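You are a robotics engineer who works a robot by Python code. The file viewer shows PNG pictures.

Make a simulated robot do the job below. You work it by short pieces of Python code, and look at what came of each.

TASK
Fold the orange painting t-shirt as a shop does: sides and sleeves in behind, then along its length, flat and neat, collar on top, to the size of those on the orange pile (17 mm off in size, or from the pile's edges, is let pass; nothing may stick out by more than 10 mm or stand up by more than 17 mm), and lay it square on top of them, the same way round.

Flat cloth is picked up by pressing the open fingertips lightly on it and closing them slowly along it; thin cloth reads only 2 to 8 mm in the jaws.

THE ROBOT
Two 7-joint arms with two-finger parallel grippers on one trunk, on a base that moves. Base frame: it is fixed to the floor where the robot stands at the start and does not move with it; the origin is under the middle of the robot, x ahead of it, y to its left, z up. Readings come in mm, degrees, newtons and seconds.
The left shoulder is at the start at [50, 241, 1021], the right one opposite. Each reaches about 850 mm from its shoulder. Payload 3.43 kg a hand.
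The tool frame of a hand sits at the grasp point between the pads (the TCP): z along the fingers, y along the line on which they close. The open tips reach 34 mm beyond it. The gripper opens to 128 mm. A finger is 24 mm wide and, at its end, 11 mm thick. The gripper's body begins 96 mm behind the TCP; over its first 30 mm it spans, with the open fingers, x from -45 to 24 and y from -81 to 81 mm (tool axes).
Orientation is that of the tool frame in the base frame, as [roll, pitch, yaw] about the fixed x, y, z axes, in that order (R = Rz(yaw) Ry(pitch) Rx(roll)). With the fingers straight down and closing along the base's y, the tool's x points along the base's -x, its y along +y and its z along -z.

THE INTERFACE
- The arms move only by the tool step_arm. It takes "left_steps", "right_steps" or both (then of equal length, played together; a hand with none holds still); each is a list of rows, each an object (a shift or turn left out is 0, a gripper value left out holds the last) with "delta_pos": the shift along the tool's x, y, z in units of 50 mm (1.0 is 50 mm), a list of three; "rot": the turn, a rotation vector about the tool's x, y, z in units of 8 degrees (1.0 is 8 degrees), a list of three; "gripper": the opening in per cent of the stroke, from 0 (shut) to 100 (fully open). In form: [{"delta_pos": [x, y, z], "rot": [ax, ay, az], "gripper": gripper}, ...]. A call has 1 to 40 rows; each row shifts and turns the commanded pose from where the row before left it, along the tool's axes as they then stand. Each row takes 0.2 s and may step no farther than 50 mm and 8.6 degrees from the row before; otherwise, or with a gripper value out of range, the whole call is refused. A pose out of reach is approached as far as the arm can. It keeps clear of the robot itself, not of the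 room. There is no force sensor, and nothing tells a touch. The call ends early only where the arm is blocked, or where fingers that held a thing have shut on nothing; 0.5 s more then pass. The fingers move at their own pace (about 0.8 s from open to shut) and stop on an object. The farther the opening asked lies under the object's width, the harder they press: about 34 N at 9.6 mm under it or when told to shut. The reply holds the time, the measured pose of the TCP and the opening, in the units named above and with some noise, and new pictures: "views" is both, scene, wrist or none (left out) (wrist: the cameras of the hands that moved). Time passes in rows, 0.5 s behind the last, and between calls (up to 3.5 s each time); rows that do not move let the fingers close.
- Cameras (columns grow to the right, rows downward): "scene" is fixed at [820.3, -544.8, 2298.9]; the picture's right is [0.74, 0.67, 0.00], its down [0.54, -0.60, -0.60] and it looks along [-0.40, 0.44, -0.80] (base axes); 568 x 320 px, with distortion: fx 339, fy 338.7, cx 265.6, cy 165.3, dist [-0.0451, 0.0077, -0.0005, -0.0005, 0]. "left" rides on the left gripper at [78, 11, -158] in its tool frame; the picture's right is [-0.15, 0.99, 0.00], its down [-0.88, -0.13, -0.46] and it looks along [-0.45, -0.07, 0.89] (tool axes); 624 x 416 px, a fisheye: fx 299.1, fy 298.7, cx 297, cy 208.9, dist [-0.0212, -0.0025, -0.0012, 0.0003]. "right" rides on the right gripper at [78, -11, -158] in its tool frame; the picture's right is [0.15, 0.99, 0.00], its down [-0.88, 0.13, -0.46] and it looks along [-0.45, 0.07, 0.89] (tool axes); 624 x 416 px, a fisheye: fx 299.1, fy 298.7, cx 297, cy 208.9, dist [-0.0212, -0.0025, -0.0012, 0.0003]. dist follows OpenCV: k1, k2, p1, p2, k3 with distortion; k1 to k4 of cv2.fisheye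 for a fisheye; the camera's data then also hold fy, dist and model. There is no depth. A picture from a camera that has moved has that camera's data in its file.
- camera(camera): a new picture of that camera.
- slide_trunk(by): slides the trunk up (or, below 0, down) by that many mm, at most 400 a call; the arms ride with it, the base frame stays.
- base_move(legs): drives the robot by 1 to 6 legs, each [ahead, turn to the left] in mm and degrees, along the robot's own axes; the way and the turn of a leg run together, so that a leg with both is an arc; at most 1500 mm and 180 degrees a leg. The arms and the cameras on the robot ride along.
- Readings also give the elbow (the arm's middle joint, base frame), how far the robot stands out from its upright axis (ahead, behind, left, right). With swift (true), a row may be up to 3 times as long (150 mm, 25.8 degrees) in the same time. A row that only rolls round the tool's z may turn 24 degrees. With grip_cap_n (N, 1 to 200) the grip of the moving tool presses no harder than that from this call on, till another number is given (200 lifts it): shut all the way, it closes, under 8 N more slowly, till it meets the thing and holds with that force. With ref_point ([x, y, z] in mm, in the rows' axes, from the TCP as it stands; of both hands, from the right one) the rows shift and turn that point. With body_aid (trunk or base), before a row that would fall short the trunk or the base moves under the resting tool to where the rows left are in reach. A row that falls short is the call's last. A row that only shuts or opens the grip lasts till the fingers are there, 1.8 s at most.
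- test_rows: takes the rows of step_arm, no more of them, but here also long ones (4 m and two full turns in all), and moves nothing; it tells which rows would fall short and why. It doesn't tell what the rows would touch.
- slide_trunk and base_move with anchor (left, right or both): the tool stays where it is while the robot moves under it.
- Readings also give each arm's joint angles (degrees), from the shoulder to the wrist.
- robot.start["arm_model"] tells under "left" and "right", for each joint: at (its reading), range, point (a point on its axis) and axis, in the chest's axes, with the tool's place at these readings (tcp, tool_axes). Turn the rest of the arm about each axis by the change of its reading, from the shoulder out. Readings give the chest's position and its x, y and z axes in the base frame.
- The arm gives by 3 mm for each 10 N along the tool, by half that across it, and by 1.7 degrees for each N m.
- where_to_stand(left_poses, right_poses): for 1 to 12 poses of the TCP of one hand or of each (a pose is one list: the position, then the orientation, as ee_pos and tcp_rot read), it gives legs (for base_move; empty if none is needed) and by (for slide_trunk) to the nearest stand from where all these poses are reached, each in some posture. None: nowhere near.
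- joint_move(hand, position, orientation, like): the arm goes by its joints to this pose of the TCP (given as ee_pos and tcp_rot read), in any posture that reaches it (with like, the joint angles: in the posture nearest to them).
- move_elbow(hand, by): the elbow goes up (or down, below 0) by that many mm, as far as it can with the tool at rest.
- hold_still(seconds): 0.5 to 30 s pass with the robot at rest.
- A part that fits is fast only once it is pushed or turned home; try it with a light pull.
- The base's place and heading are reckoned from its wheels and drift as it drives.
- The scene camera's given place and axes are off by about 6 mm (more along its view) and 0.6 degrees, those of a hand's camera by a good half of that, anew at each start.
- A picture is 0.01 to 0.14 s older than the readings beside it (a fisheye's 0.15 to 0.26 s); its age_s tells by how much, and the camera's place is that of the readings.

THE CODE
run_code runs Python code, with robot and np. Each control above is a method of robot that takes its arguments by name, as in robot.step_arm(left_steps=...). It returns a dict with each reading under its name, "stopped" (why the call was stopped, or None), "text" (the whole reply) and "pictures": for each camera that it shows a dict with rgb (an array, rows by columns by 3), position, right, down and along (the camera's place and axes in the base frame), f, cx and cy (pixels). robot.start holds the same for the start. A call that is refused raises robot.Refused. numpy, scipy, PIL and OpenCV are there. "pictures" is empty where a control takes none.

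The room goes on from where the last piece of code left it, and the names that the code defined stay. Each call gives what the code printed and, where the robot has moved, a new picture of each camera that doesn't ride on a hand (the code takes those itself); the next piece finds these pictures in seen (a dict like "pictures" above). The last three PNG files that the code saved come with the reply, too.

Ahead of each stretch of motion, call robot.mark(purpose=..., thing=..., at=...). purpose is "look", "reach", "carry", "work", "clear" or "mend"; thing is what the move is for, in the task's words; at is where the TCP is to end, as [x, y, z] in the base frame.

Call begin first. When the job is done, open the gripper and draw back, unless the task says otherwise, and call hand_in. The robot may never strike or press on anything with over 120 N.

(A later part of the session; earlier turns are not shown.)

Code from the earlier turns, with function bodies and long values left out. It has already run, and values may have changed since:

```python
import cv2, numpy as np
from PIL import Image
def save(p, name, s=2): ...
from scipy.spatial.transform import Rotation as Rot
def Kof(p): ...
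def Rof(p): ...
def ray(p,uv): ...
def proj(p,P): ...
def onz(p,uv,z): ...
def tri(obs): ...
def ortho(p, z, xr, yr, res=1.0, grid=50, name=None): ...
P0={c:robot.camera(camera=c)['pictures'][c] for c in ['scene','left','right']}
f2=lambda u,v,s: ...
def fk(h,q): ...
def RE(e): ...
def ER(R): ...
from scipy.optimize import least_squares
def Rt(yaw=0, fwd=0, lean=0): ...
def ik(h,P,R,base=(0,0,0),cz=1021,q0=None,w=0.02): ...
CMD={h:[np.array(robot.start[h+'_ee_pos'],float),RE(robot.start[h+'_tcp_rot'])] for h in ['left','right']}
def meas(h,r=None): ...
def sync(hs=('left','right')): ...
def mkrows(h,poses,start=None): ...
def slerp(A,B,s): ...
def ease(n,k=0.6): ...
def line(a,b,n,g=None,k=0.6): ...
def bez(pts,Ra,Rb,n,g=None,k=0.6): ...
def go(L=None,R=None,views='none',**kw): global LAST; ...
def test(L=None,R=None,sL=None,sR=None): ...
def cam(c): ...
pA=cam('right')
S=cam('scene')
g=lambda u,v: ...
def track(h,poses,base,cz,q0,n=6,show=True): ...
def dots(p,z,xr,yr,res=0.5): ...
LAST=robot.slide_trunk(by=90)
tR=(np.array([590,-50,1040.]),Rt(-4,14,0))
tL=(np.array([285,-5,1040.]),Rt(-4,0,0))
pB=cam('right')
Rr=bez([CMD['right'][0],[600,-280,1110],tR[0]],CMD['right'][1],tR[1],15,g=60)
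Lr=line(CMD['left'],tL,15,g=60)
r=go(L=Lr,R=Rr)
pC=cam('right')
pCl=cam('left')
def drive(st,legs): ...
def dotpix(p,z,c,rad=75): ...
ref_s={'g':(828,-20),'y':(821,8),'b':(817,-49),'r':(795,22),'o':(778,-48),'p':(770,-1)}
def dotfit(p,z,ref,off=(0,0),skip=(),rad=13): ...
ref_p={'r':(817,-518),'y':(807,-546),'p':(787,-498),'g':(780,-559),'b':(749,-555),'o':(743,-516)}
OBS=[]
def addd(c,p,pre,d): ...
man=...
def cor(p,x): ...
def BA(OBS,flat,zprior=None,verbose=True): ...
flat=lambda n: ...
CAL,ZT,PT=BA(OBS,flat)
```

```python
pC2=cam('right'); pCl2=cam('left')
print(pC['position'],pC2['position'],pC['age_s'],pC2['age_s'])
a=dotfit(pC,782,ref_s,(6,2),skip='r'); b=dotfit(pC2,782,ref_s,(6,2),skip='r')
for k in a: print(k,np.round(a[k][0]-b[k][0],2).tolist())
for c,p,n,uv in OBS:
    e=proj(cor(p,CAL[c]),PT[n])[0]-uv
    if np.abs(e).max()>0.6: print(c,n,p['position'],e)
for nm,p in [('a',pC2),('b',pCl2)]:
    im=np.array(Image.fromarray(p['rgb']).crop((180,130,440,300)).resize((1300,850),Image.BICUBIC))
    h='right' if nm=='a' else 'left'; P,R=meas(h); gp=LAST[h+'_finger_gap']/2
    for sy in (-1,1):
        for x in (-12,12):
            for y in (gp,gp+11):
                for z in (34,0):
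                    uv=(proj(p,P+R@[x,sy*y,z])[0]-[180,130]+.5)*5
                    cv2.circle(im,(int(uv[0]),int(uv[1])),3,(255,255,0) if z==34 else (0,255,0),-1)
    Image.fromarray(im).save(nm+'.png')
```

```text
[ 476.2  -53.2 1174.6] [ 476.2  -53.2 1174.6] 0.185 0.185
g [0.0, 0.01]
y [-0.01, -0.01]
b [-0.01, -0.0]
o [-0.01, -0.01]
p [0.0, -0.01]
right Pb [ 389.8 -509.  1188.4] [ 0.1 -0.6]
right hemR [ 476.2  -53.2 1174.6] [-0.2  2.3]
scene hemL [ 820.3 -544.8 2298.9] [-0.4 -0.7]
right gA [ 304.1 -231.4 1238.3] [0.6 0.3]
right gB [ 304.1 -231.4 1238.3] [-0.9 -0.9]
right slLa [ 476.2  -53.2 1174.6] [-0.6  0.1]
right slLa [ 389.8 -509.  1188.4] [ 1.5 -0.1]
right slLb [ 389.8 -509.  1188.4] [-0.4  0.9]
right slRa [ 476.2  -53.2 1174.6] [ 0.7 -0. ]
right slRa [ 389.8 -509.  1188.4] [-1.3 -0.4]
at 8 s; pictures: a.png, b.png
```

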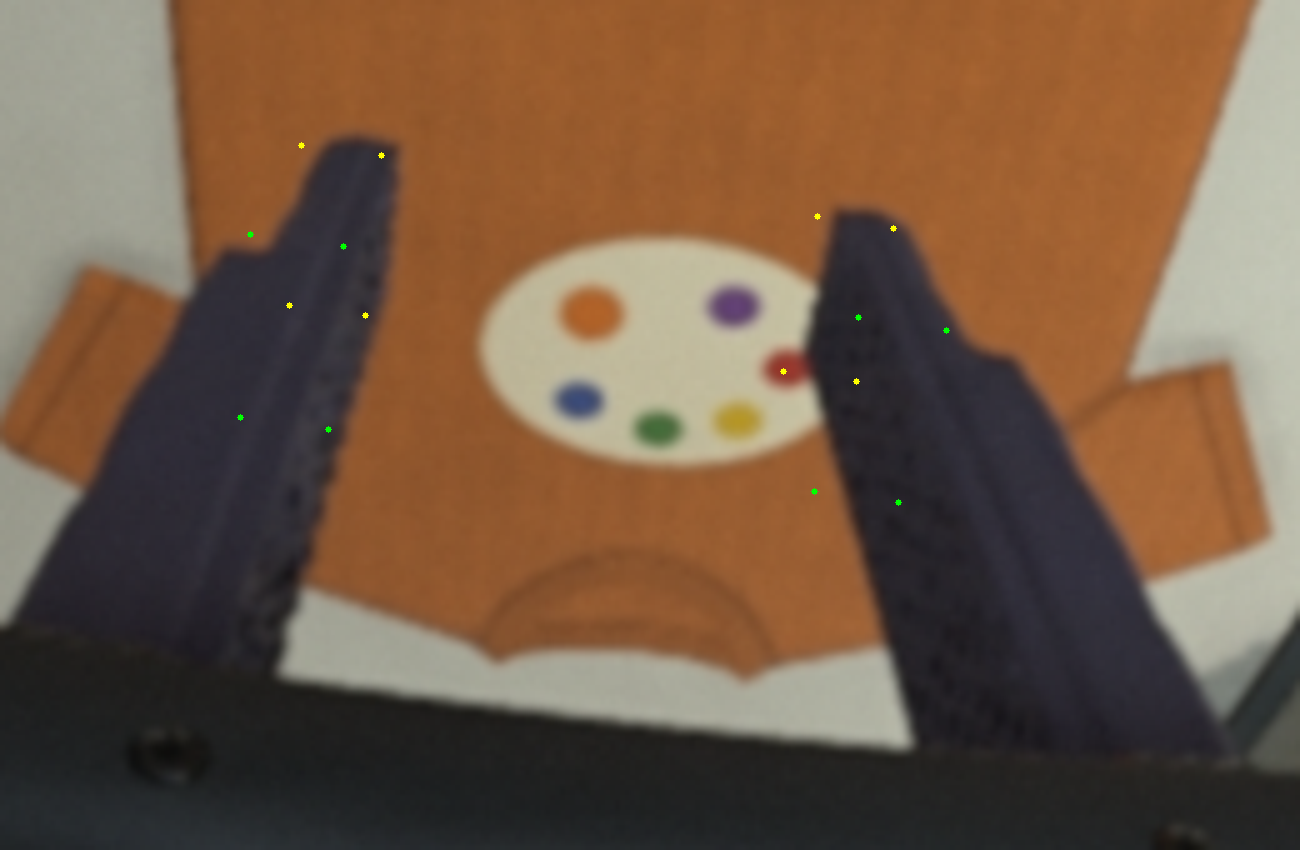

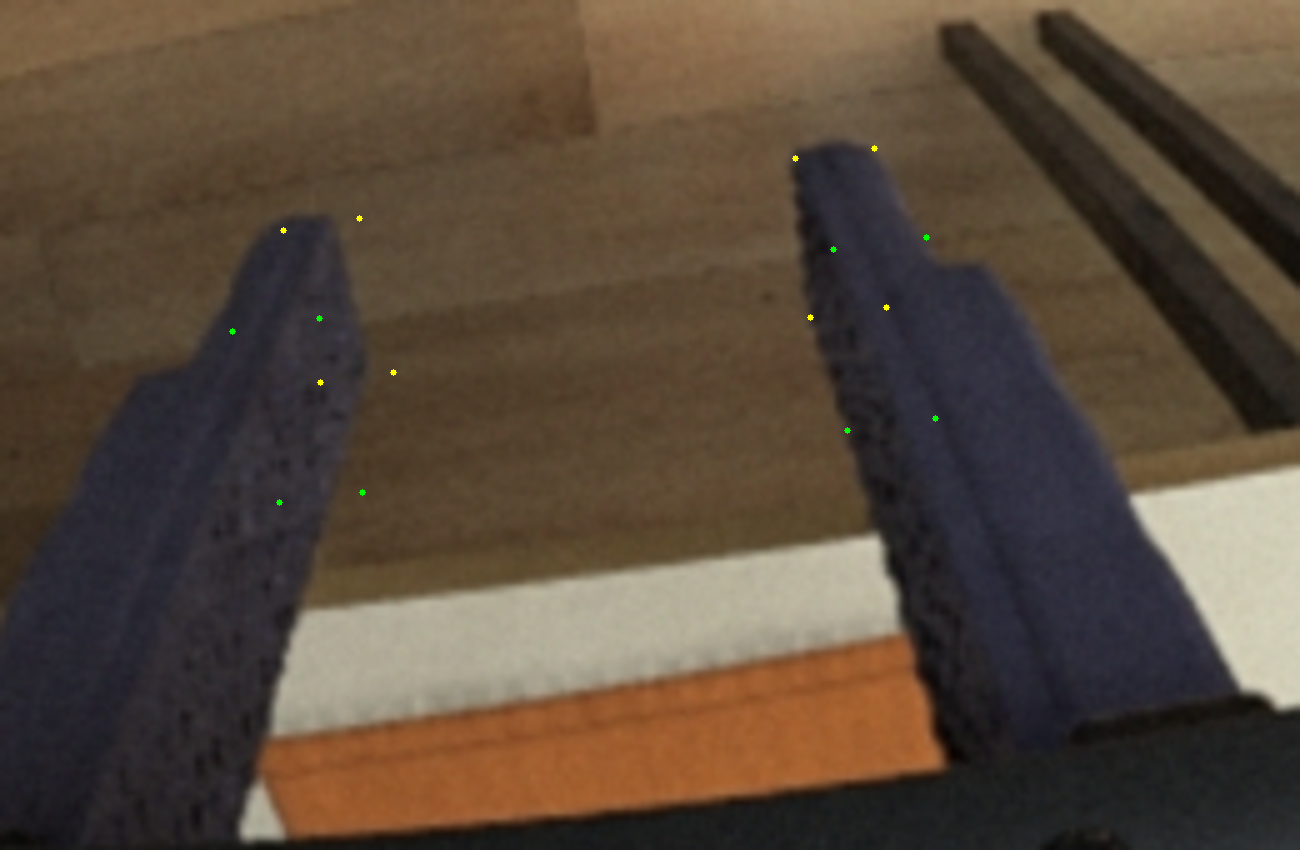

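```python
def cor(p,x):
    q=dict(p); R=Rof(p); R2=R@Rot.from_rotvec(np.radians(x[:3])).as_matrix()
    q['right'],q['down'],q['along']=R2.T; q['position']=p['position']+R@x[3:6]
    if len(x)>6:
        q['f']=p['f']*(1+x[6]/100); q['fy']=p['fy']*(1+x[6]/100); q['cx']=p['cx']+x[7]; q['cy']=p['cy']+x[8]
        d=np.array(p['dist'],float); d[0]+=x[9]/100; q['dist']=d
    return q
cc=lambda u,v:np.array([(u+.5)/5-.5+180,(v+.5)/5-.5+130])
PRr,RRr=meas('right'); PLl,RLl=meas('left')
FING=[('right',pC2,PRr,RRr,(11,-30.1,34),cc(398,146)),('right',pC2,PRr,RRr,(11,30.1,34),cc(835,210)),('right',pC2,PRr,RRr,(-11,30.1,34),cc(808,348)),
      ('left',pCl2,PLl,RLl,(11,30.2,34),cc(795,155)),('left',pCl2,PLl,RLl,(11,-30.2,34),cc(330,217)),('left',pCl2,PLl,RLl,(-11,-30.2,34),cc(366,357))]
def BA(OBS,flat,zprior=None,intr=1.0,verbose=True):
    names=sorted({o[2] for o in OBS}); X0=[tri([(o[1],o[3]) for o in OBS if o[2]==n])[0] for n in names]
    cs=['scene','left','right']
    def rad(X,pre):
        A=np.array([X[names.index(pre+k)] for k in 'bgopry']); return np.sqrt(((A-A.mean(0))**2).sum(1).mean())
    def f(v):
        cal={c:v[10*i:10*i+10] for i,c in enumerate(cs)}; zt=v[30]; X=v[31:].reshape(-1,3); out=[]
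        for c,p,n,uv in OBS:
            sig=0.4 if (len(n)==2 and n[0] in 'sP') else 0.8
            out+=list((proj(cor(p,cal[c]),X[names.index(n)])[0]-uv)/sig)
        for c,p,P,R,x,uv in FING: out+=list((proj(cor(p,cal[c]),P+R@np.array(x))[0]-uv)/1.2)
        ii=list(np.array([0.7,2,2,0.5])*intr)
        out+=list(cal['scene']/([.5,.5,.5,5,5,10]+ii))+list(cal['left']/([.3,.3,.3,2,2,3]+ii))+list(cal['right']/([.3,.3,.3,2,2,3]+ii))
        out+=[(X[i,2]-zt)/0.7 for i,n in enumerate(names) if flat(n)]
        out.append((rad(X,'s')-rad(X,'P'))/0.3)
        if zprior: out.append((zt-zprior)/0.5)
        return np.array(out)
    s=least_squares(f,np.r_[np.zeros(30),782,np.ravel(X0)])
    cov=np.linalg.inv(s.jac.T@s.jac); sd=np.sqrt(np.diag(cov))
    if verbose:
        for i,c in enumerate(cs): print(c,np.round(s.x[10*i:10*i+10],2).tolist())
        print('z',s.x[30],sd[30],'cost',2*s.cost,len(s.fun)-len(s.x))
        for n,X in zip(names,s.x[31:].reshape(-1,3)): print(n,X,end='; ')
        print()
    return {c:s.x[10*i:10*i+10] for i,c in enumerate(cs)},s.x[30],dict(zip(names,s.x[31:].reshape(-1,3)))
CAL0,ZT0,PT0=BA(OBS,flat,intr=0.01)
CAL,ZT,PT=BA(OBS,flat,intr=1)
ortho(cor(pC,CAL['right']),ZT,(480,1020),(-320,290),0.5,name='a.png')
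a=ortho(cor(pB,CAL['right']),PT['Pg'][2],(640,940),(-740,-420),0.4,name='b.png')
```

```text
scene [-0.34, 0.42, 0.17, 0.15, 2.23, -16.35, -0.0, -0.0, 0.0, -0.0]
left [-0.54, 0.09, -0.18, 1.8, -1.17, 8.56, 0.0, -0.0, -0.0, 0.0]
right [-0.74, -0.36, -0.26, -1.37, -0.56, -3.91, -0.0, 0.0, -0.0, -0.0]
z 776.9634208722279 1.7903147790653016 cost 107.33916303982957 112
Pb [ 748.9 -559.   837. ]; Pg [ 780.3 -563.5  836.5]; Po [ 741.8 -519.8  837.7]; Pp [ 785.6 -502.3  837.6]; Pr [ 813.3 -522.1  839.7]; Py [ 805.7 -550.4  837.7]; gA [578.6 705.2 765.6]; gB [554.9 435.7 772.5]; hemL [539.2 147.3 776.6]; hemR [ 539.5 -186.8  777. ]; mA [ 429.9 -431.5  774.5]; mB [ 112.9 -414.   772.6]; mC [ 409.  -745.5  784.2]; sb [835.9 -50.4 777.1]; sg [846.6 -20.9 777.1]; slLa [791.4 185.4 776.8]; slLb [881.9 242.8 776.9]; slRa [ 790.9 -227.1  777.2]; so [795.9 -48.9 776.9]; sp [787.7  -1.  776.7]; sr [812.2  20.6 777. ]; sy [839.5   7.4 777. ]; tc [514.2 306.3 766.5]; 
scene [-0.37, 0.3, 0.01, 0.79, 2.26, -9.48, -0.56, -0.08, -0.1, -0.14]
left [-0.29, -0.0, 0.02, 1.8, -1.56, 5.25, 0.74, -0.37, -2.01, -0.19]
right [-0.64, -0.16, -0.25, -0.39, -1.07, -0.13, -0.33, 2.25, -1.08, -0.76]
z 777.9160050387327 2.3311818991973845 cost 74.13771963803411 112
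Pb [ 745.3 -559.6  842. ]; Pg [ 776.8 -564.1  841.2]; Po [ 739.2 -520.9  841.7]; Pp [ 783.7 -503.7  840.6]; Pr [ 811.  -523.4  842.9]; Py [ 802.6 -551.4  841.7]; gA [577.6 693.9 774. ]; gB [554.  430.3 778.1]; hemL [539.9 146.1 777.5]; hemR [ 539.9 -187.6  777.9]; mA [ 431.2 -433.5  771.9]; mB [ 112.6 -417.5  767.8]; mC [ 412.7 -766.4  772.7]; sb [836.3 -51.6 778. ]; sg [846.9 -22.2 778.1]; slLa [791.3 183.9 777.9]; slLb [881.9 241.3 778. ]; slRa [ 791.5 -228.3  778.1]; so [796.4 -50.  777.7]; sp [787.9  -2.2 777.8]; sr [812.6  19.6 778.1]; sy [839.7   6.  778.1]; tc [514.  302.7 770.4];
at 8 s; pictures: a.png, b.png
```

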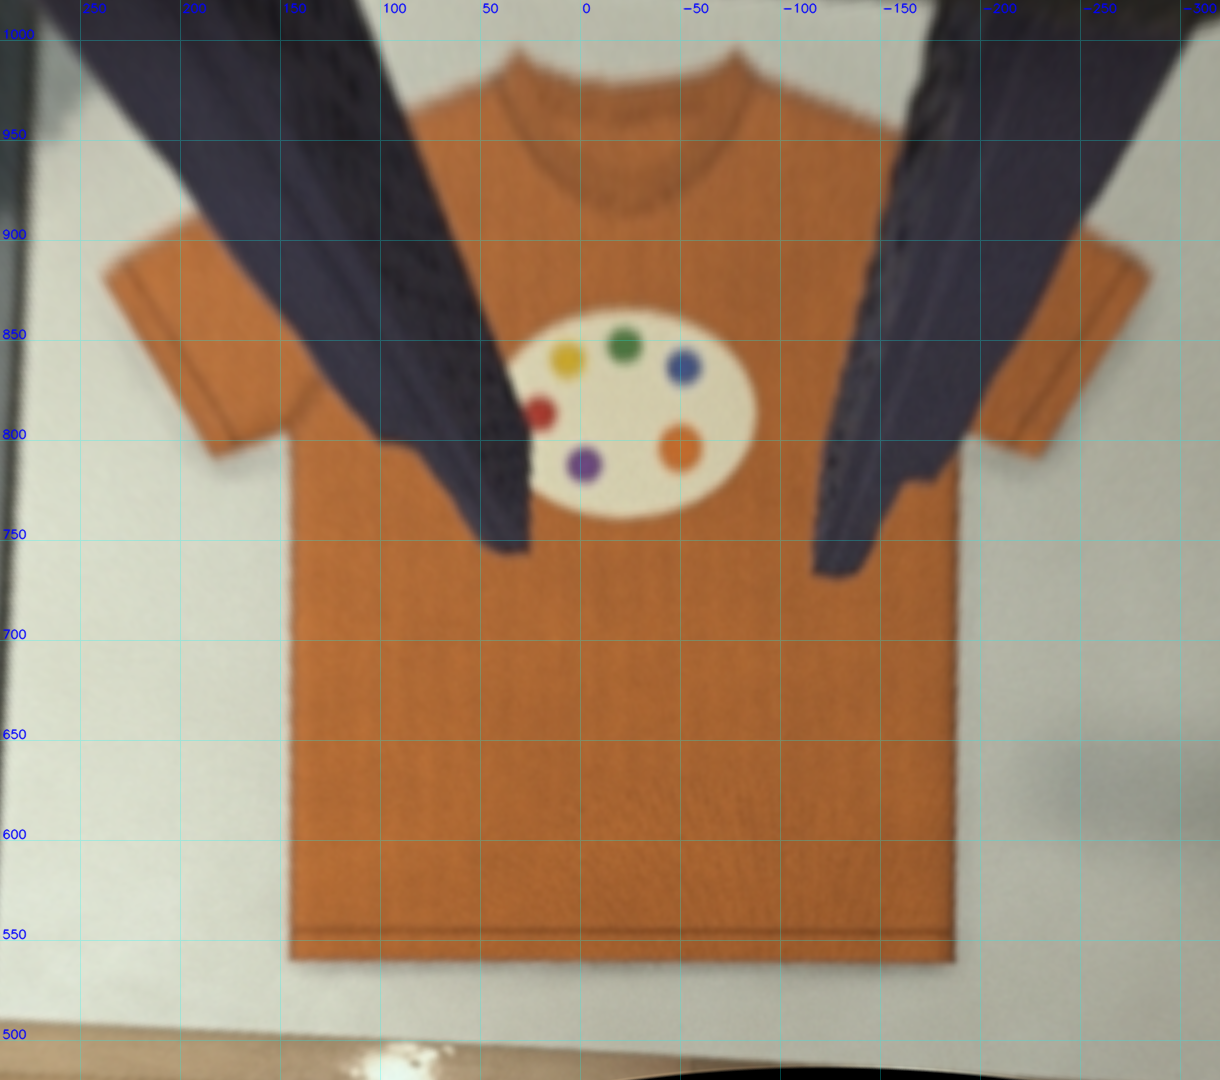

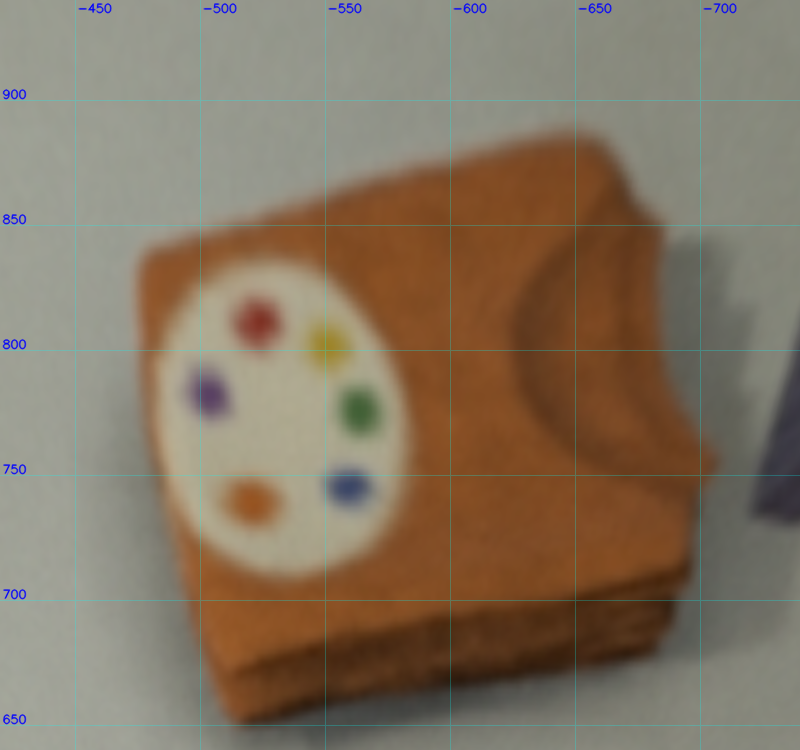

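```python
legs=[[168,-41],[166,45]]
print(drive((0,0,0),legs))
robot.mark(purpose='reach',thing='orange t-shirt, right fold line',at=[900,-115,1040])
LAST=robot.base_move(legs=legs); sync(); print(LAST['text'])
pD=cam('right'); pDl=cam('left'); SD=cam('scene')
ortho(cor(pD,CAL['right']),777,(480,1060),(-320,290),0.6,name='a.png')
ortho(cor(pDl,CAL['left']),777,(480,1060),(-320,290),0.6,name='b.png')
save(SD,'c.png',3)
```

```text
[ 307.4 -108.9    4. ]
t: 12.0
left_ee_pos: [592.8, -90.2, 1040.7]
left_tcp_rot: [179.9, -0.1, -178.9]
left_finger_gap: 60.5
left_joint angles: [140.1, 11.8, -104.1, 111.1, 136.8, -74.3, 82.0]
left_elbow: [534.0, 196.0, 1345.0]
right_ee_pos: [901.3, -109.9, 1041.5]
right_tcp_rot: [-179.9, 14.2, -179.2]
right_finger_gap: 60.2
right_joint angles: [121.0, 6.5, -114.4, 61.6, -65.0, 80.3, -126.8]
right_elbow: [650.0, -340.0, 1265.0]
trunk travel left (down, up): [-283.0, 118.0]
robot x, y, heading: [309.0, -108.1, 5.1]
stands out: [610.0, 280.0, 340.0, 330.0]
chest position: [308.7, -110.2, 1111.8]
chest axes: [[0.9963, 0.0857, 0.0005], [-0.0857, 0.9963, 0.0002], [-0.0004, -0.0003, 1.0]]
at 12 s; pictures: scene, a.png, b.png, c.png
```

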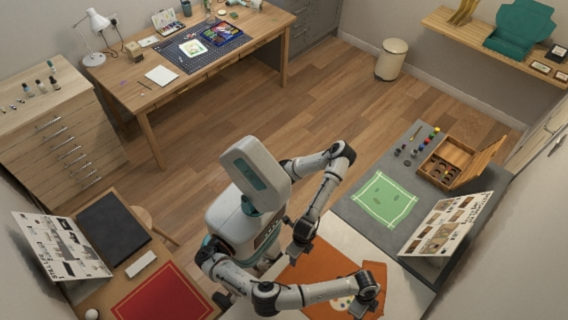

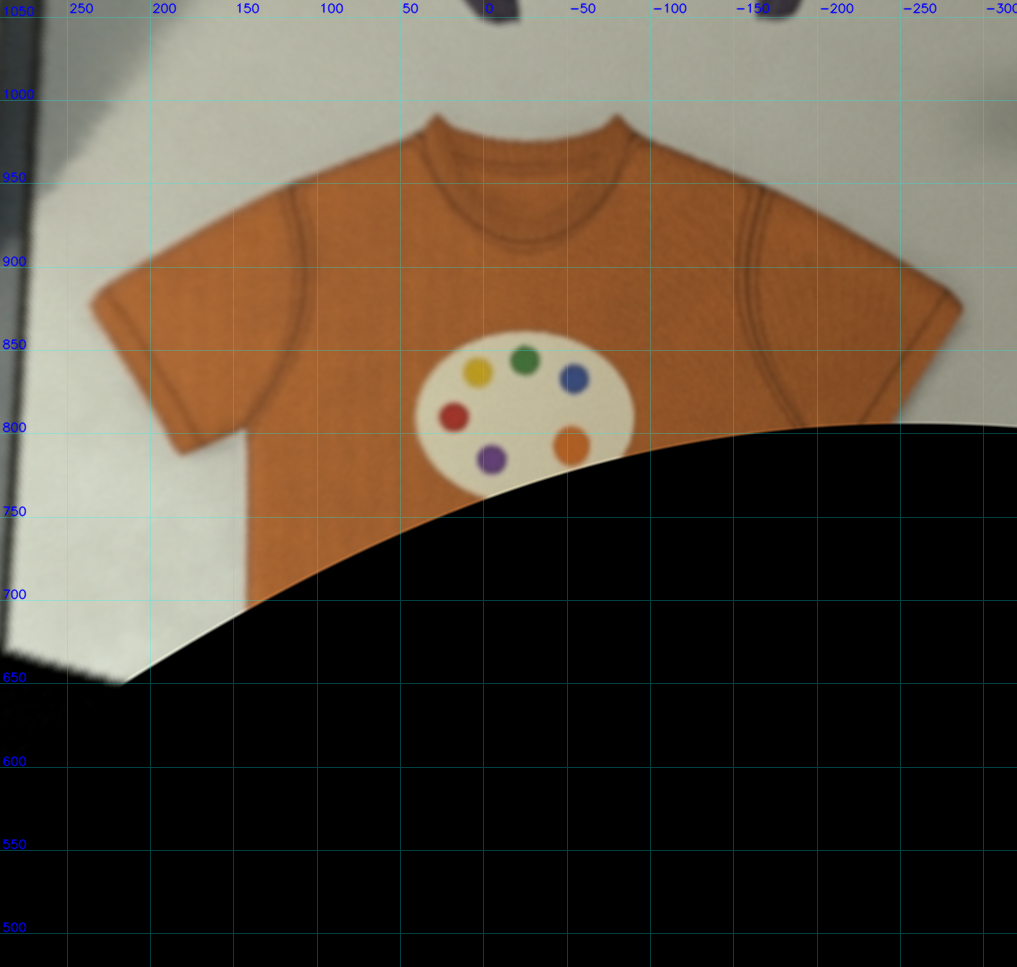

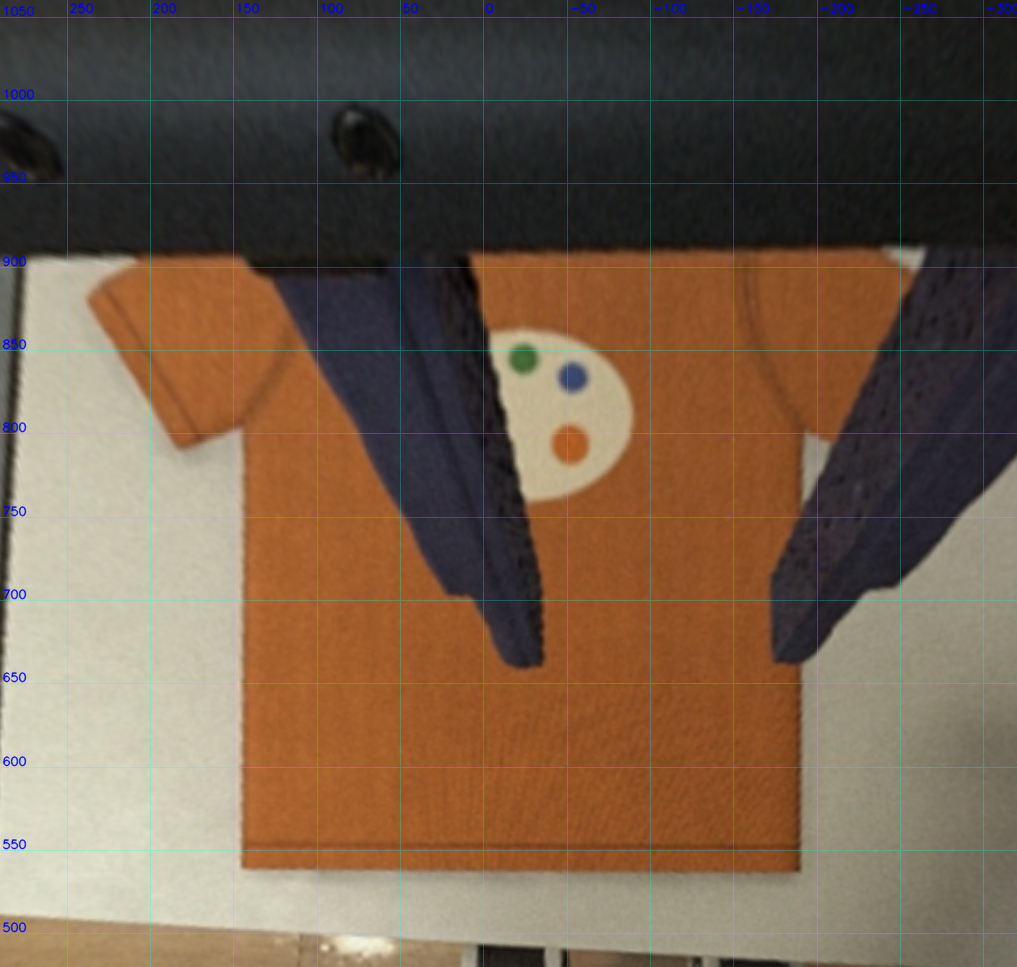

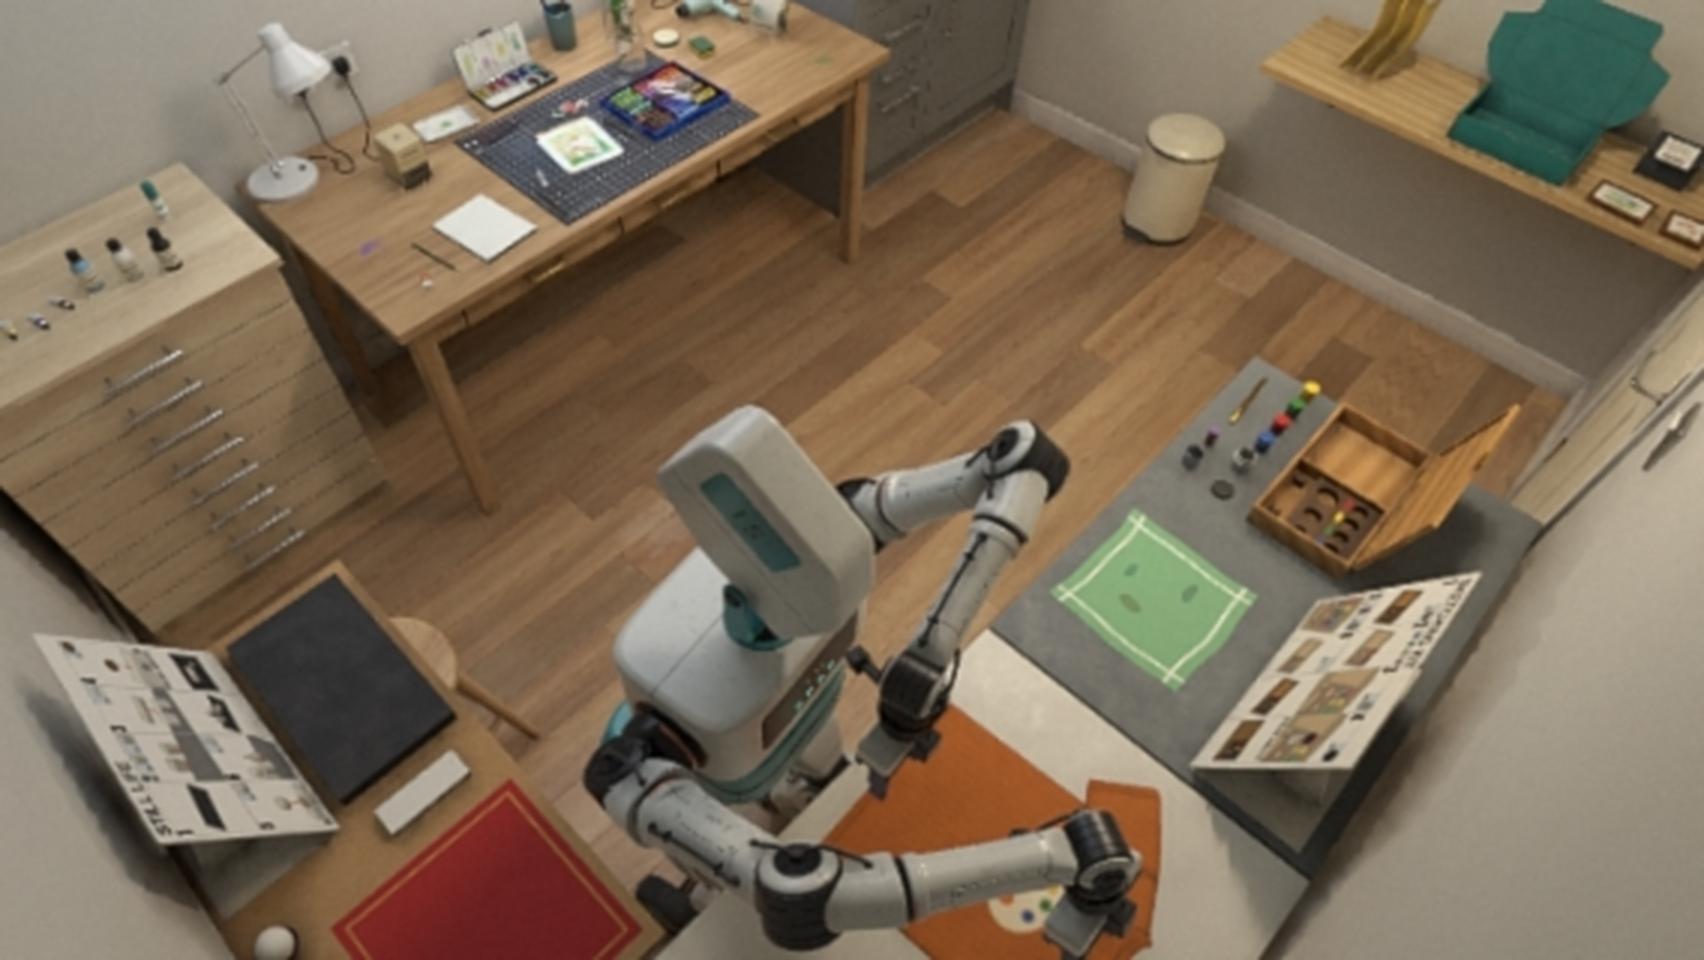

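```python
def tip(Q,R,g=None): return (np.array(Q,float)-34*R[:,2],R,g)
def pair(C,psi,h,lean,half,fL,fR,g=None,z0=777):
    e=np.array([np.cos(np.radians(psi)),np.sin(np.radians(psi)),0]); C=np.array([C[0],C[1],z0+h])
    return tip(C-e*half,Rt(psi,fL,lean),g),tip(C+e*half,Rt(psi,fR,lean),g)
keys=[((751.5,-116.5),-0.4,0,0),((751,-90),-5,150,0),((790,-60),-35,300,-5),((900,-60),-70,350,-20),((995,-70),-85,345,-35),((820,-85),-85,180,-28),((640,-101),-85,10,-20),
      ((730,-93),-85,200,0),((805,-87),-85,0,0),((650,-100),-85,165,10),((790,-88),-85,8,25)]
for fL,fR in [(0,6),(-6,8)]:
    ps=[pair(C,psi,h,ln,193.5,fL,fR) for C,psi,h,ln in keys]
    test(L=[p[0] for p in ps],R=[p[1] for p in ps])
base=(308.7,-110.2,4.9)
_=track('left',[p[0][:2] for p in ps],base,1111.8,LAST['left_joint angles'],n=3)
_=track('right',[p[1][:2] for p in ps],base,1111.8,LAST['right_joint angles'],n=3)
```

```text
left hand would fall short: row 7 (row 7: joint 4 at its end (1 is at the shoulder); short by 37.0 mm and 1.0 degrees; another posture of the arm reaches the last pose; with body_aid the robot looks for a place from which the rows are in reach)
right hand would fall short: row 7 (row 7: joint 4 at its end (1 is at the shoulder); short by 42.0 mm and 1.0 degrees; another posture of the arm reaches the last pose; with body_aid the robot looks for a place from which the rows are in reach)
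left hand would fall short: row 7 (row 7: joint 4 at its end (1 is at the shoulder); short by 8.0 mm and 0.0 degrees; another posture of the arm reaches the last pose; with body_aid the robot looks for a place from which the rows are in reach)
right hand would fall short: row 7 (row 7: joint 4 at its end (1 is at the shoulder); short by 34.0 mm and 1.0 degrees; another posture of the arm reaches the last pose; with body_aid the robot looks for a place from which the rows are in reach)
left [ 561.6 -115.2  810.8] [ 119.    -7.1 -124.1  115.8  114.4  -45.    96.1] e 0.0 elb [ 614.3  102.9 1250.3] wr [ 586.2 -115.4 1045.5]
left [561.8 -73.4 960.8] [ 131.8   12.2 -108.3  120.9  130.5  -65.9   81.6] e 0.0 elb [ 566.3  201.  1311.6] wr [ 586.4  -75.6 1195.5]
left [ 632.7   46.5 1110.7] [ 137.    30.  -100.1  105.7  131.7 -101.2   33.6] e 0.0 elb [ 517.9  288.  1313.1] wr [ 641.2   15.6 1344.5]
left [ 824.2  114.5 1158.8] [ 131.4   24.7 -103.5   77.   104.4 -100.2  -26.2] e 0.0 elb [ 547.9  264.7 1300.1] wr [ 757.1   64.  1379.3]
left [ 959.1  117.5 1149.7] [ 123.2   19.5 -105.2   62.1   91.5  -79.4  -46.9] e 0.0 elb [ 582.4  240.9 1271.2] wr [ 827.1   81.3 1341.9]
left [787.6 102.8 986.9] [ 122.3   38.5 -111.5  115.9   83.4  -77.5  -12. ] e 0.0 elb [ 540.6  330.8 1241.5] wr [ 680.    68.7 1194.1]
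left [611.9  87.2 818.8] [ 108.4   31.9 -127.2  141.    62.3  -74.1   24.6] e 15.0 elb [ 585.6  306.6 1185.9] wr [ 550.6   47.9 1036.8]
left [ 713.4   96.2 1010.8] [ 122.5   36.2 -105.9  104.4  113.4  -93.3  -25.8] e 0.0 elb [ 546.4  320.2 1247.8] wr [ 715.5   71.7 1245.5]
left [788.4 102.2 810.8] [ 100.    28.3 -116.5   89.6   96.3  -73.7  -31.3] e 0.0 elb [ 604.6  288.6 1151.9] wr [ 790.5   77.7 1045.5]
left [639.3  89.7 975.3] [ 120.1   39.2 -106.9  114.7  119.6  -92.4  -20. ] e 0.0 elb [ 542.7  333.8 1233.3] wr [ 682.    68.8 1206.5]
left [787.7 102.5 815.6] [  92.    15.3 -113.7   55.3  115.3  -96.   -55.1] e 0.0 elb [ 635.4  223.9 1114.5] wr [ 888.6   86.6 1028.4]
right [ 940.3 -117.8  810.7] [  94.6    0.3 -120.9   44.6  -69.8   66.8 -133.7] e 0.0 elb [ 686.5 -304.4 1126.6] wr [ 907.5 -117.6 1044.4]
right [ 939.  -106.5  960.7] [ 107.8   -1.8 -116.2   40.5  -64.3   82.  -132.1] e 0.0 elb [ 672.8 -293.  1197.7] wr [ 906.4 -103.6 1194.4]
right [ 942.9 -170.7 1110.5] [ 119.4    0.  -115.5   28.7  -59.7   96.7 -114.1] e 0.0 elb [ 650.7 -304.9 1256.6] wr [ 904.4 -168.5 1343.4]
right [ 953.7 -241.3 1158.6] [ 130.8   15.4 -120.2   51.6  -62.2   84.9  -74.5] e 0.0 elb [ 620.2 -391.3 1302.3] wr [ 867.4 -237.7 1378.3]
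right [ 992.2 -259.7 1149.6] [ 133.4   18.5 -126.5   63.5  -72.6   69.4  -50.6] e 0.0 elb [ 610.7 -409.9 1308.7] wr [ 855.9 -238.6 1341. ]
right [ 820.7 -274.4  986.7] [ 141.8   33.3 -136.3  117.1  -87.6   60.4  -14.7] e 0.0 elb [ 568.4 -489.  1312.4] wr [ 708.5 -251.2 1193.1]
right [ 645.  -290.1  818.6] [ 121.1   28.8 -142.4  141.  -116.8   61.5   25. ] e 23.1 elb [ 635.8 -463.6 1241.5] wr [ 587.1 -251.1 1034.3]
right [ 746.5 -281.  1010.7] [ 134.9   36.4 -122.4  105.8  -61.2   86.3  -33.6] e 0.0 elb [ 584.3 -499.7 1287.3] wr [ 743.6 -248.2 1244.4]
right [ 821.5 -275.   810.7] [ 109.    27.3 -130.8   90.9  -76.3   65.8  -35.5] e 0.0 elb [ 660.3 -451.5 1191.4] wr [ 818.6 -242.2 1044.4]
right [ 672.3 -287.5  975.2] [ 133.4   39.7 -123.4  116.2  -56.4   86.5  -28.8] e 0.0 elb [ 582.7 -514.7 1275. ] wr [ 709.9 -251.2 1205.3]
right [ 820.6 -274.8  815.5] [  97.6   16.  -126.6   57.   -56.9   91.7  -60.2] e 0.0 elb [ 685.3 -390.  1139.7] wr [ 916.2 -233.4 1027.3]
at 12 s; pictures: scene
```

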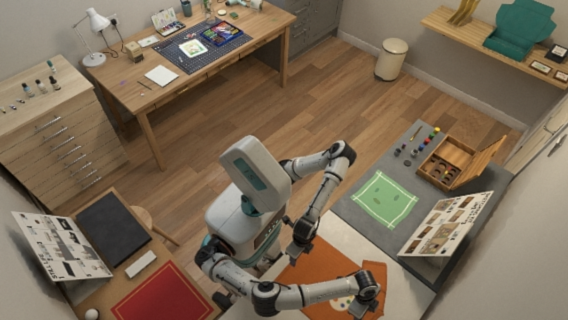

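```python
fL,fR=-4,7
keys=[((751.5,-116.5),-0.4,0,0),((751,-90),-5,150,0),((790,-60),-35,300,-5),((900,-60),-70,350,-20),((1020,-70),-85,345,-35),((846,-85),-85,180,-24),((672,-101),-85,8,-13),((672,-101),-85,70,-10),
      ((760,-93),-85,200,0),((837,-87),-85,0,0),((680,-100),-85,165,10),((820,-88),-85,8,18)]
ps=[pair(C,psi,h,ln,193.5,fL,fR) for C,psi,h,ln in keys]
test(L=[p[0] for p in ps],R=[p[1] for p in ps])
a,b=pair((751.5,-116.5),-0.4,14,0,193.5,fL,fR)
robot.mark(purpose='reach',thing='orange t-shirt, right fold line at hem and shoulder',at=[941,-118,811])
r=go(L=bez([CMD['left'][0],a[0]+[0,0,90],a[0]],CMD['left'][1],a[1],9,g=40,k=0.9),R=bez([CMD['right'][0],b[0]+[0,0,90],b[0]],CMD['right'][1],b[1],9,g=40,k=0.9))
pE=cam('right'); pEl=cam('left')
A=ortho(cor(pE,CAL['right']),777,(820,1020),(-260,40),0.4); B=ortho(cor(pEl,CAL['left']),777,(460,660),(-260,40),0.4)
Image.fromarray(np.vstack([A,B])).save('a.png'); save(pE,'b.png'); save(pEl,'c.png')
```

```text
every row is in reach
left at [ 560.  -114.7  824.5] err [-0.4  0.5 -0.4] ang 0.2 gap 39.4 q [123.6, -7.9, -123.4, 118.0, 115.6, -43.5, 97.4] elb [602.0, 98.0, 1271.0]
right at [ 941.5 -117.3  824. ] err [ 0.6  0.5 -0.7] ang 0.3 gap 40.5 q [95.2, 0.0, -119.2, 43.0, -69.7, 69.7, -135.2] elb [687.0, -302.0, 1130.0]
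t 14.2 stopped None chest [309.4, -109.9, 1111.2]
at 14 s; pictures: scene, a.png, b.png, c.png
```

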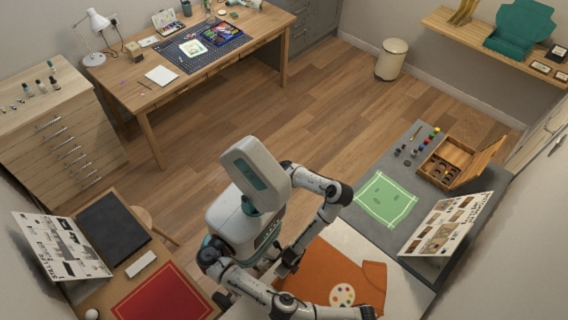

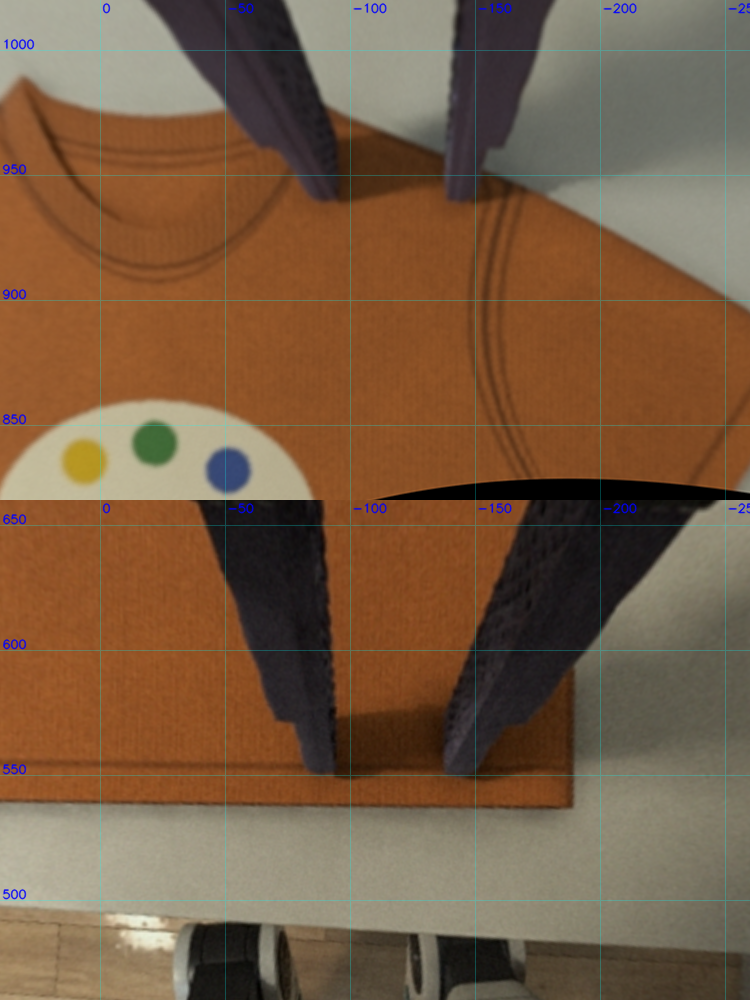

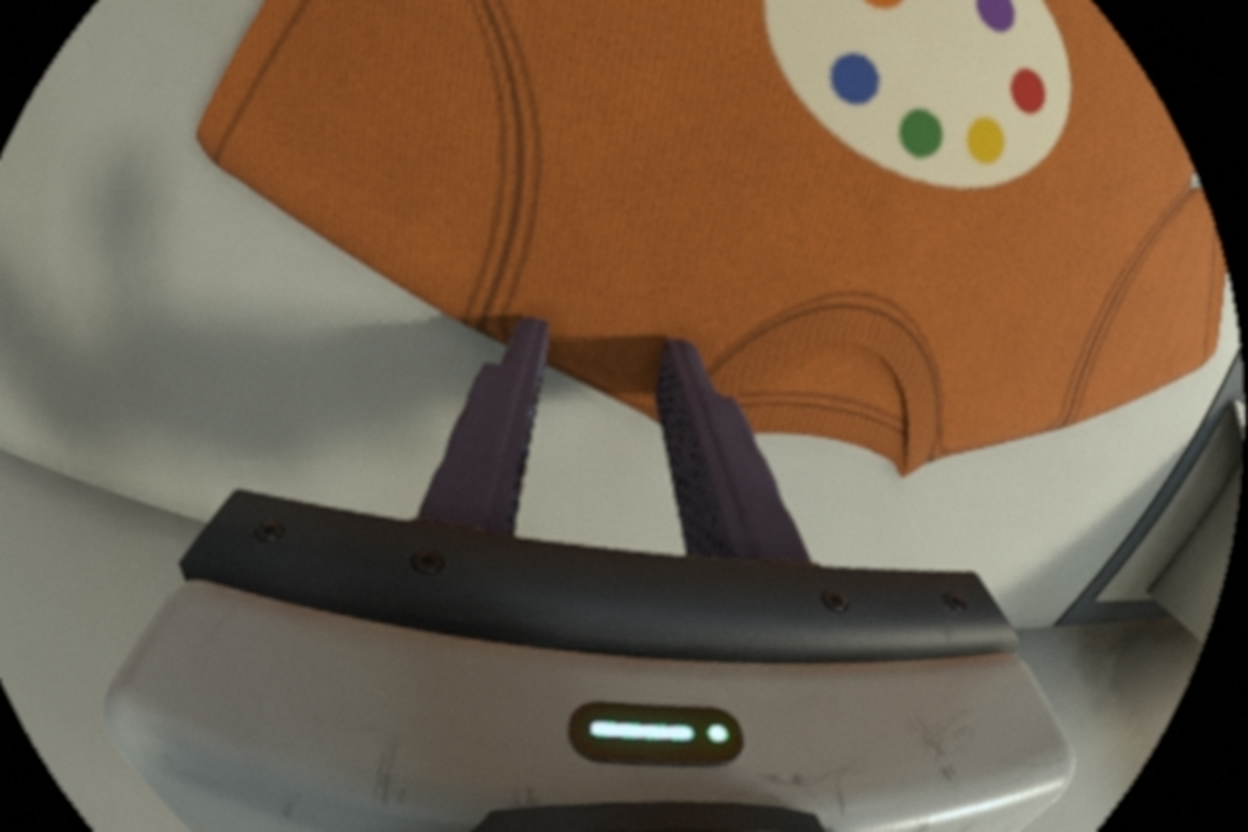

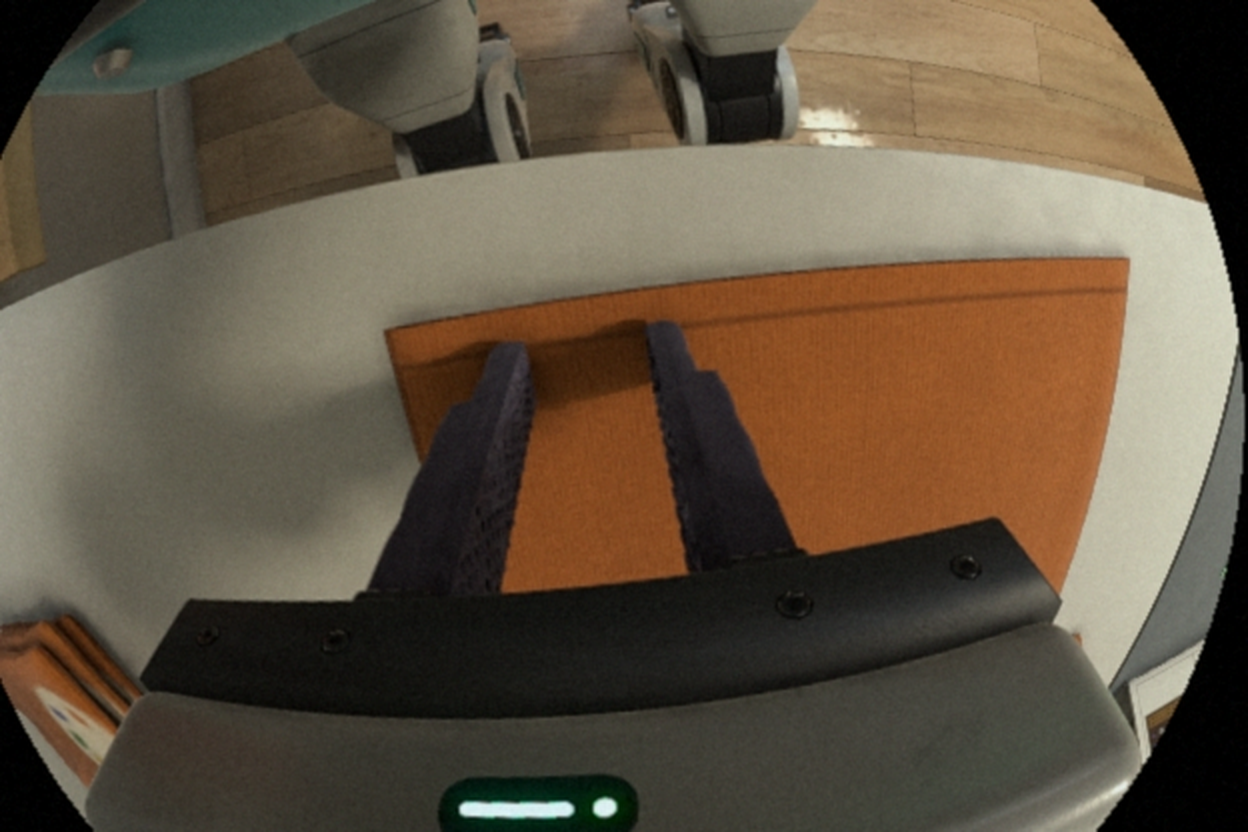

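```python
C1=(748,-114.5); half1=190
def pz(h,g=None): return pair(C1,0.0,h,0,half1,fL,fR,g)
a,b=pz(3)
r=go(L=line(CMD['left'],a,3),R=line(CMD['right'],b,3))
e0={h:meas(h)[0][2]-CMD[h][0][2] for h in CMD}
for h in [0.5,-2,-4.5]:
    a,b=pz(h); r=go(L=[a],R=[b])
    d={k:meas(k)[0][2]-CMD[k][0][2]-e0[k] for k in CMD}; print(h,d)
    if max(d.values())>0.8: break
```

```text
left at [ 560.2 -114.6  816.7] err [-0.2 -0.1  2.8] ang 0.3 gap 39.4 q [123.3, -9.0, -124.9, 117.9, 114.7, -41.6, 98.4] elb [603.0, 92.0, 1269.0]
right at [ 936.  -114.3  818. ] err [2.1 0.2 4.3] ang 0.6 gap 40.1 q [95.1, 0.4, -119.7, 45.3, -70.4, 68.2, -133.1] elb [687.0, -304.0, 1130.0]
t 15.2 stopped None chest [308.4, -110.1, 1112.0]
left at [ 560.1 -114.7  816.5] err [-0.3 -0.2  5.1] ang 0.5 gap 39.4 q [123.3, -9.2, -124.9, 117.8, 114.6, -41.6, 98.6] elb [603.0, 92.0, 1269.0]
right at [ 936.2 -114.4  817.9] err [2.3 0.1 6.7] ang 0.2 gap 40.5 q [94.8, 0.4, -119.4, 44.6, -70.2, 68.4, -134.1] elb [687.0, -304.0, 1128.0]
t 15.8 stopped None chest [307.9, -109.9, 1111.9]
0.5 {'left': np.float64(2.2999999999999545), 'right': np.float64(2.3999999999999773)}
at 16 s; pictures: scene
```

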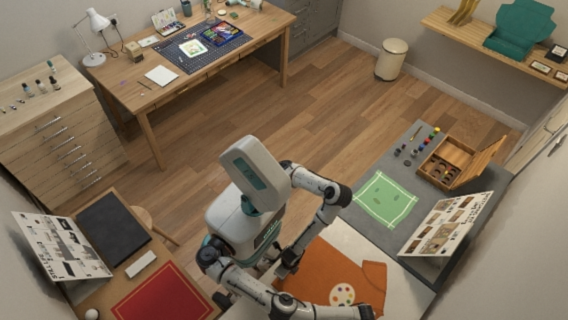

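```python
a=(CMD['left'][0]+[0,0,2.8],CMD['left'][1]); b=(CMD['right'][0]+[1.5,0,4.2],CMD['right'][1])
r=go(L=[a],R=[b])
pF=cam('right'); pFl=cam('left')
def crop2(pl,pr,name,box=(150,100,470,310),s=3):
    ims=[np.array(Image.fromarray(p['rgb']).crop(box).resize(((box[2]-box[0])*s,(box[3]-box[1])*s),Image.BICUBIC)) for p in (pl,pr)]
    Image.fromarray(np.vstack(ims)).save(name)
crop2(pFl,pF,'a.png')
```

```text
left at [ 560.2 -114.5  816.6] err [-0.2  0.   2.4] ang 0.4 gap 39.4 q [123.3, -9.0, -124.8, 117.9, 114.7, -41.6, 98.5] elb [603.0, 93.0, 1269.0]
right at [ 936.2 -114.2  818.1] err [0.8 0.3 2.7] ang 0.1 gap 40.5 q [94.9, 0.2, -119.3, 44.4, -70.1, 68.8, -134.2] elb [687.0, -302.9, 1128.0]
t 16.3 stopped None chest [308.6, -110.1, 1111.5]
at 16 s; pictures: scene, a.png
```

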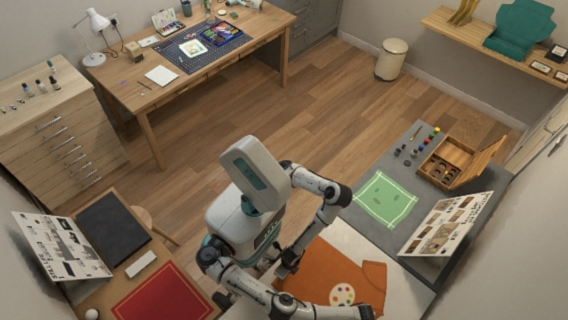

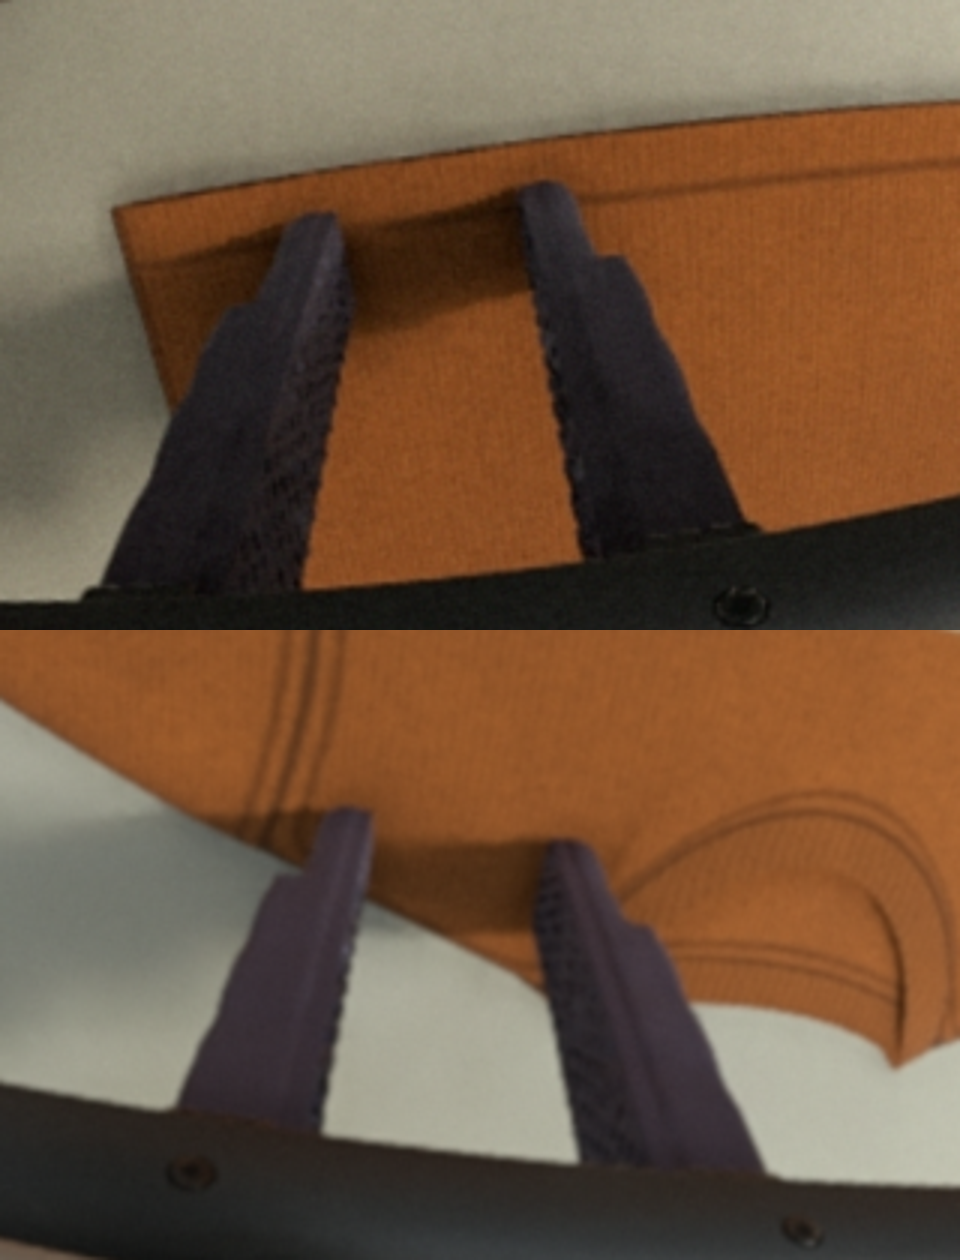

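```python
gs=[35,30,25,20,15,10,5,0,0]
r=go(L=[(CMD['left'][0],CMD['left'][1],g) for g in gs],R=[(CMD['right'][0],CMD['right'][1],g) for g in gs])
pG=cam('right'); pGl=cam('left'); crop2(pGl,pG,'a.png',box=(100,60,520,320),s=2)
crop2(pGl,pG,'b.png',box=(220,120,380,240),s=5)
```

```text
left at [ 560.5 -114.6  816.8] err [ 0.1 -0.1  2.6] ang 0.2 gap 5.1 q [122.9, -8.6, -124.7, 117.7, 114.8, -42.0, 98.2] elb [604.0, 95.0, 1267.0]
right at [ 935.9 -114.   818.3] err [0.5 0.5 2.9] ang 0.2 gap 3.1 q [94.8, 0.1, -119.3, 44.3, -70.2, 68.9, -134.1] elb [687.0, -302.9, 1128.0]
t 35.5 stopped None chest [308.5, -110.0, 1111.7]
at 36 s; pictures: scene, a.png, b.png
```

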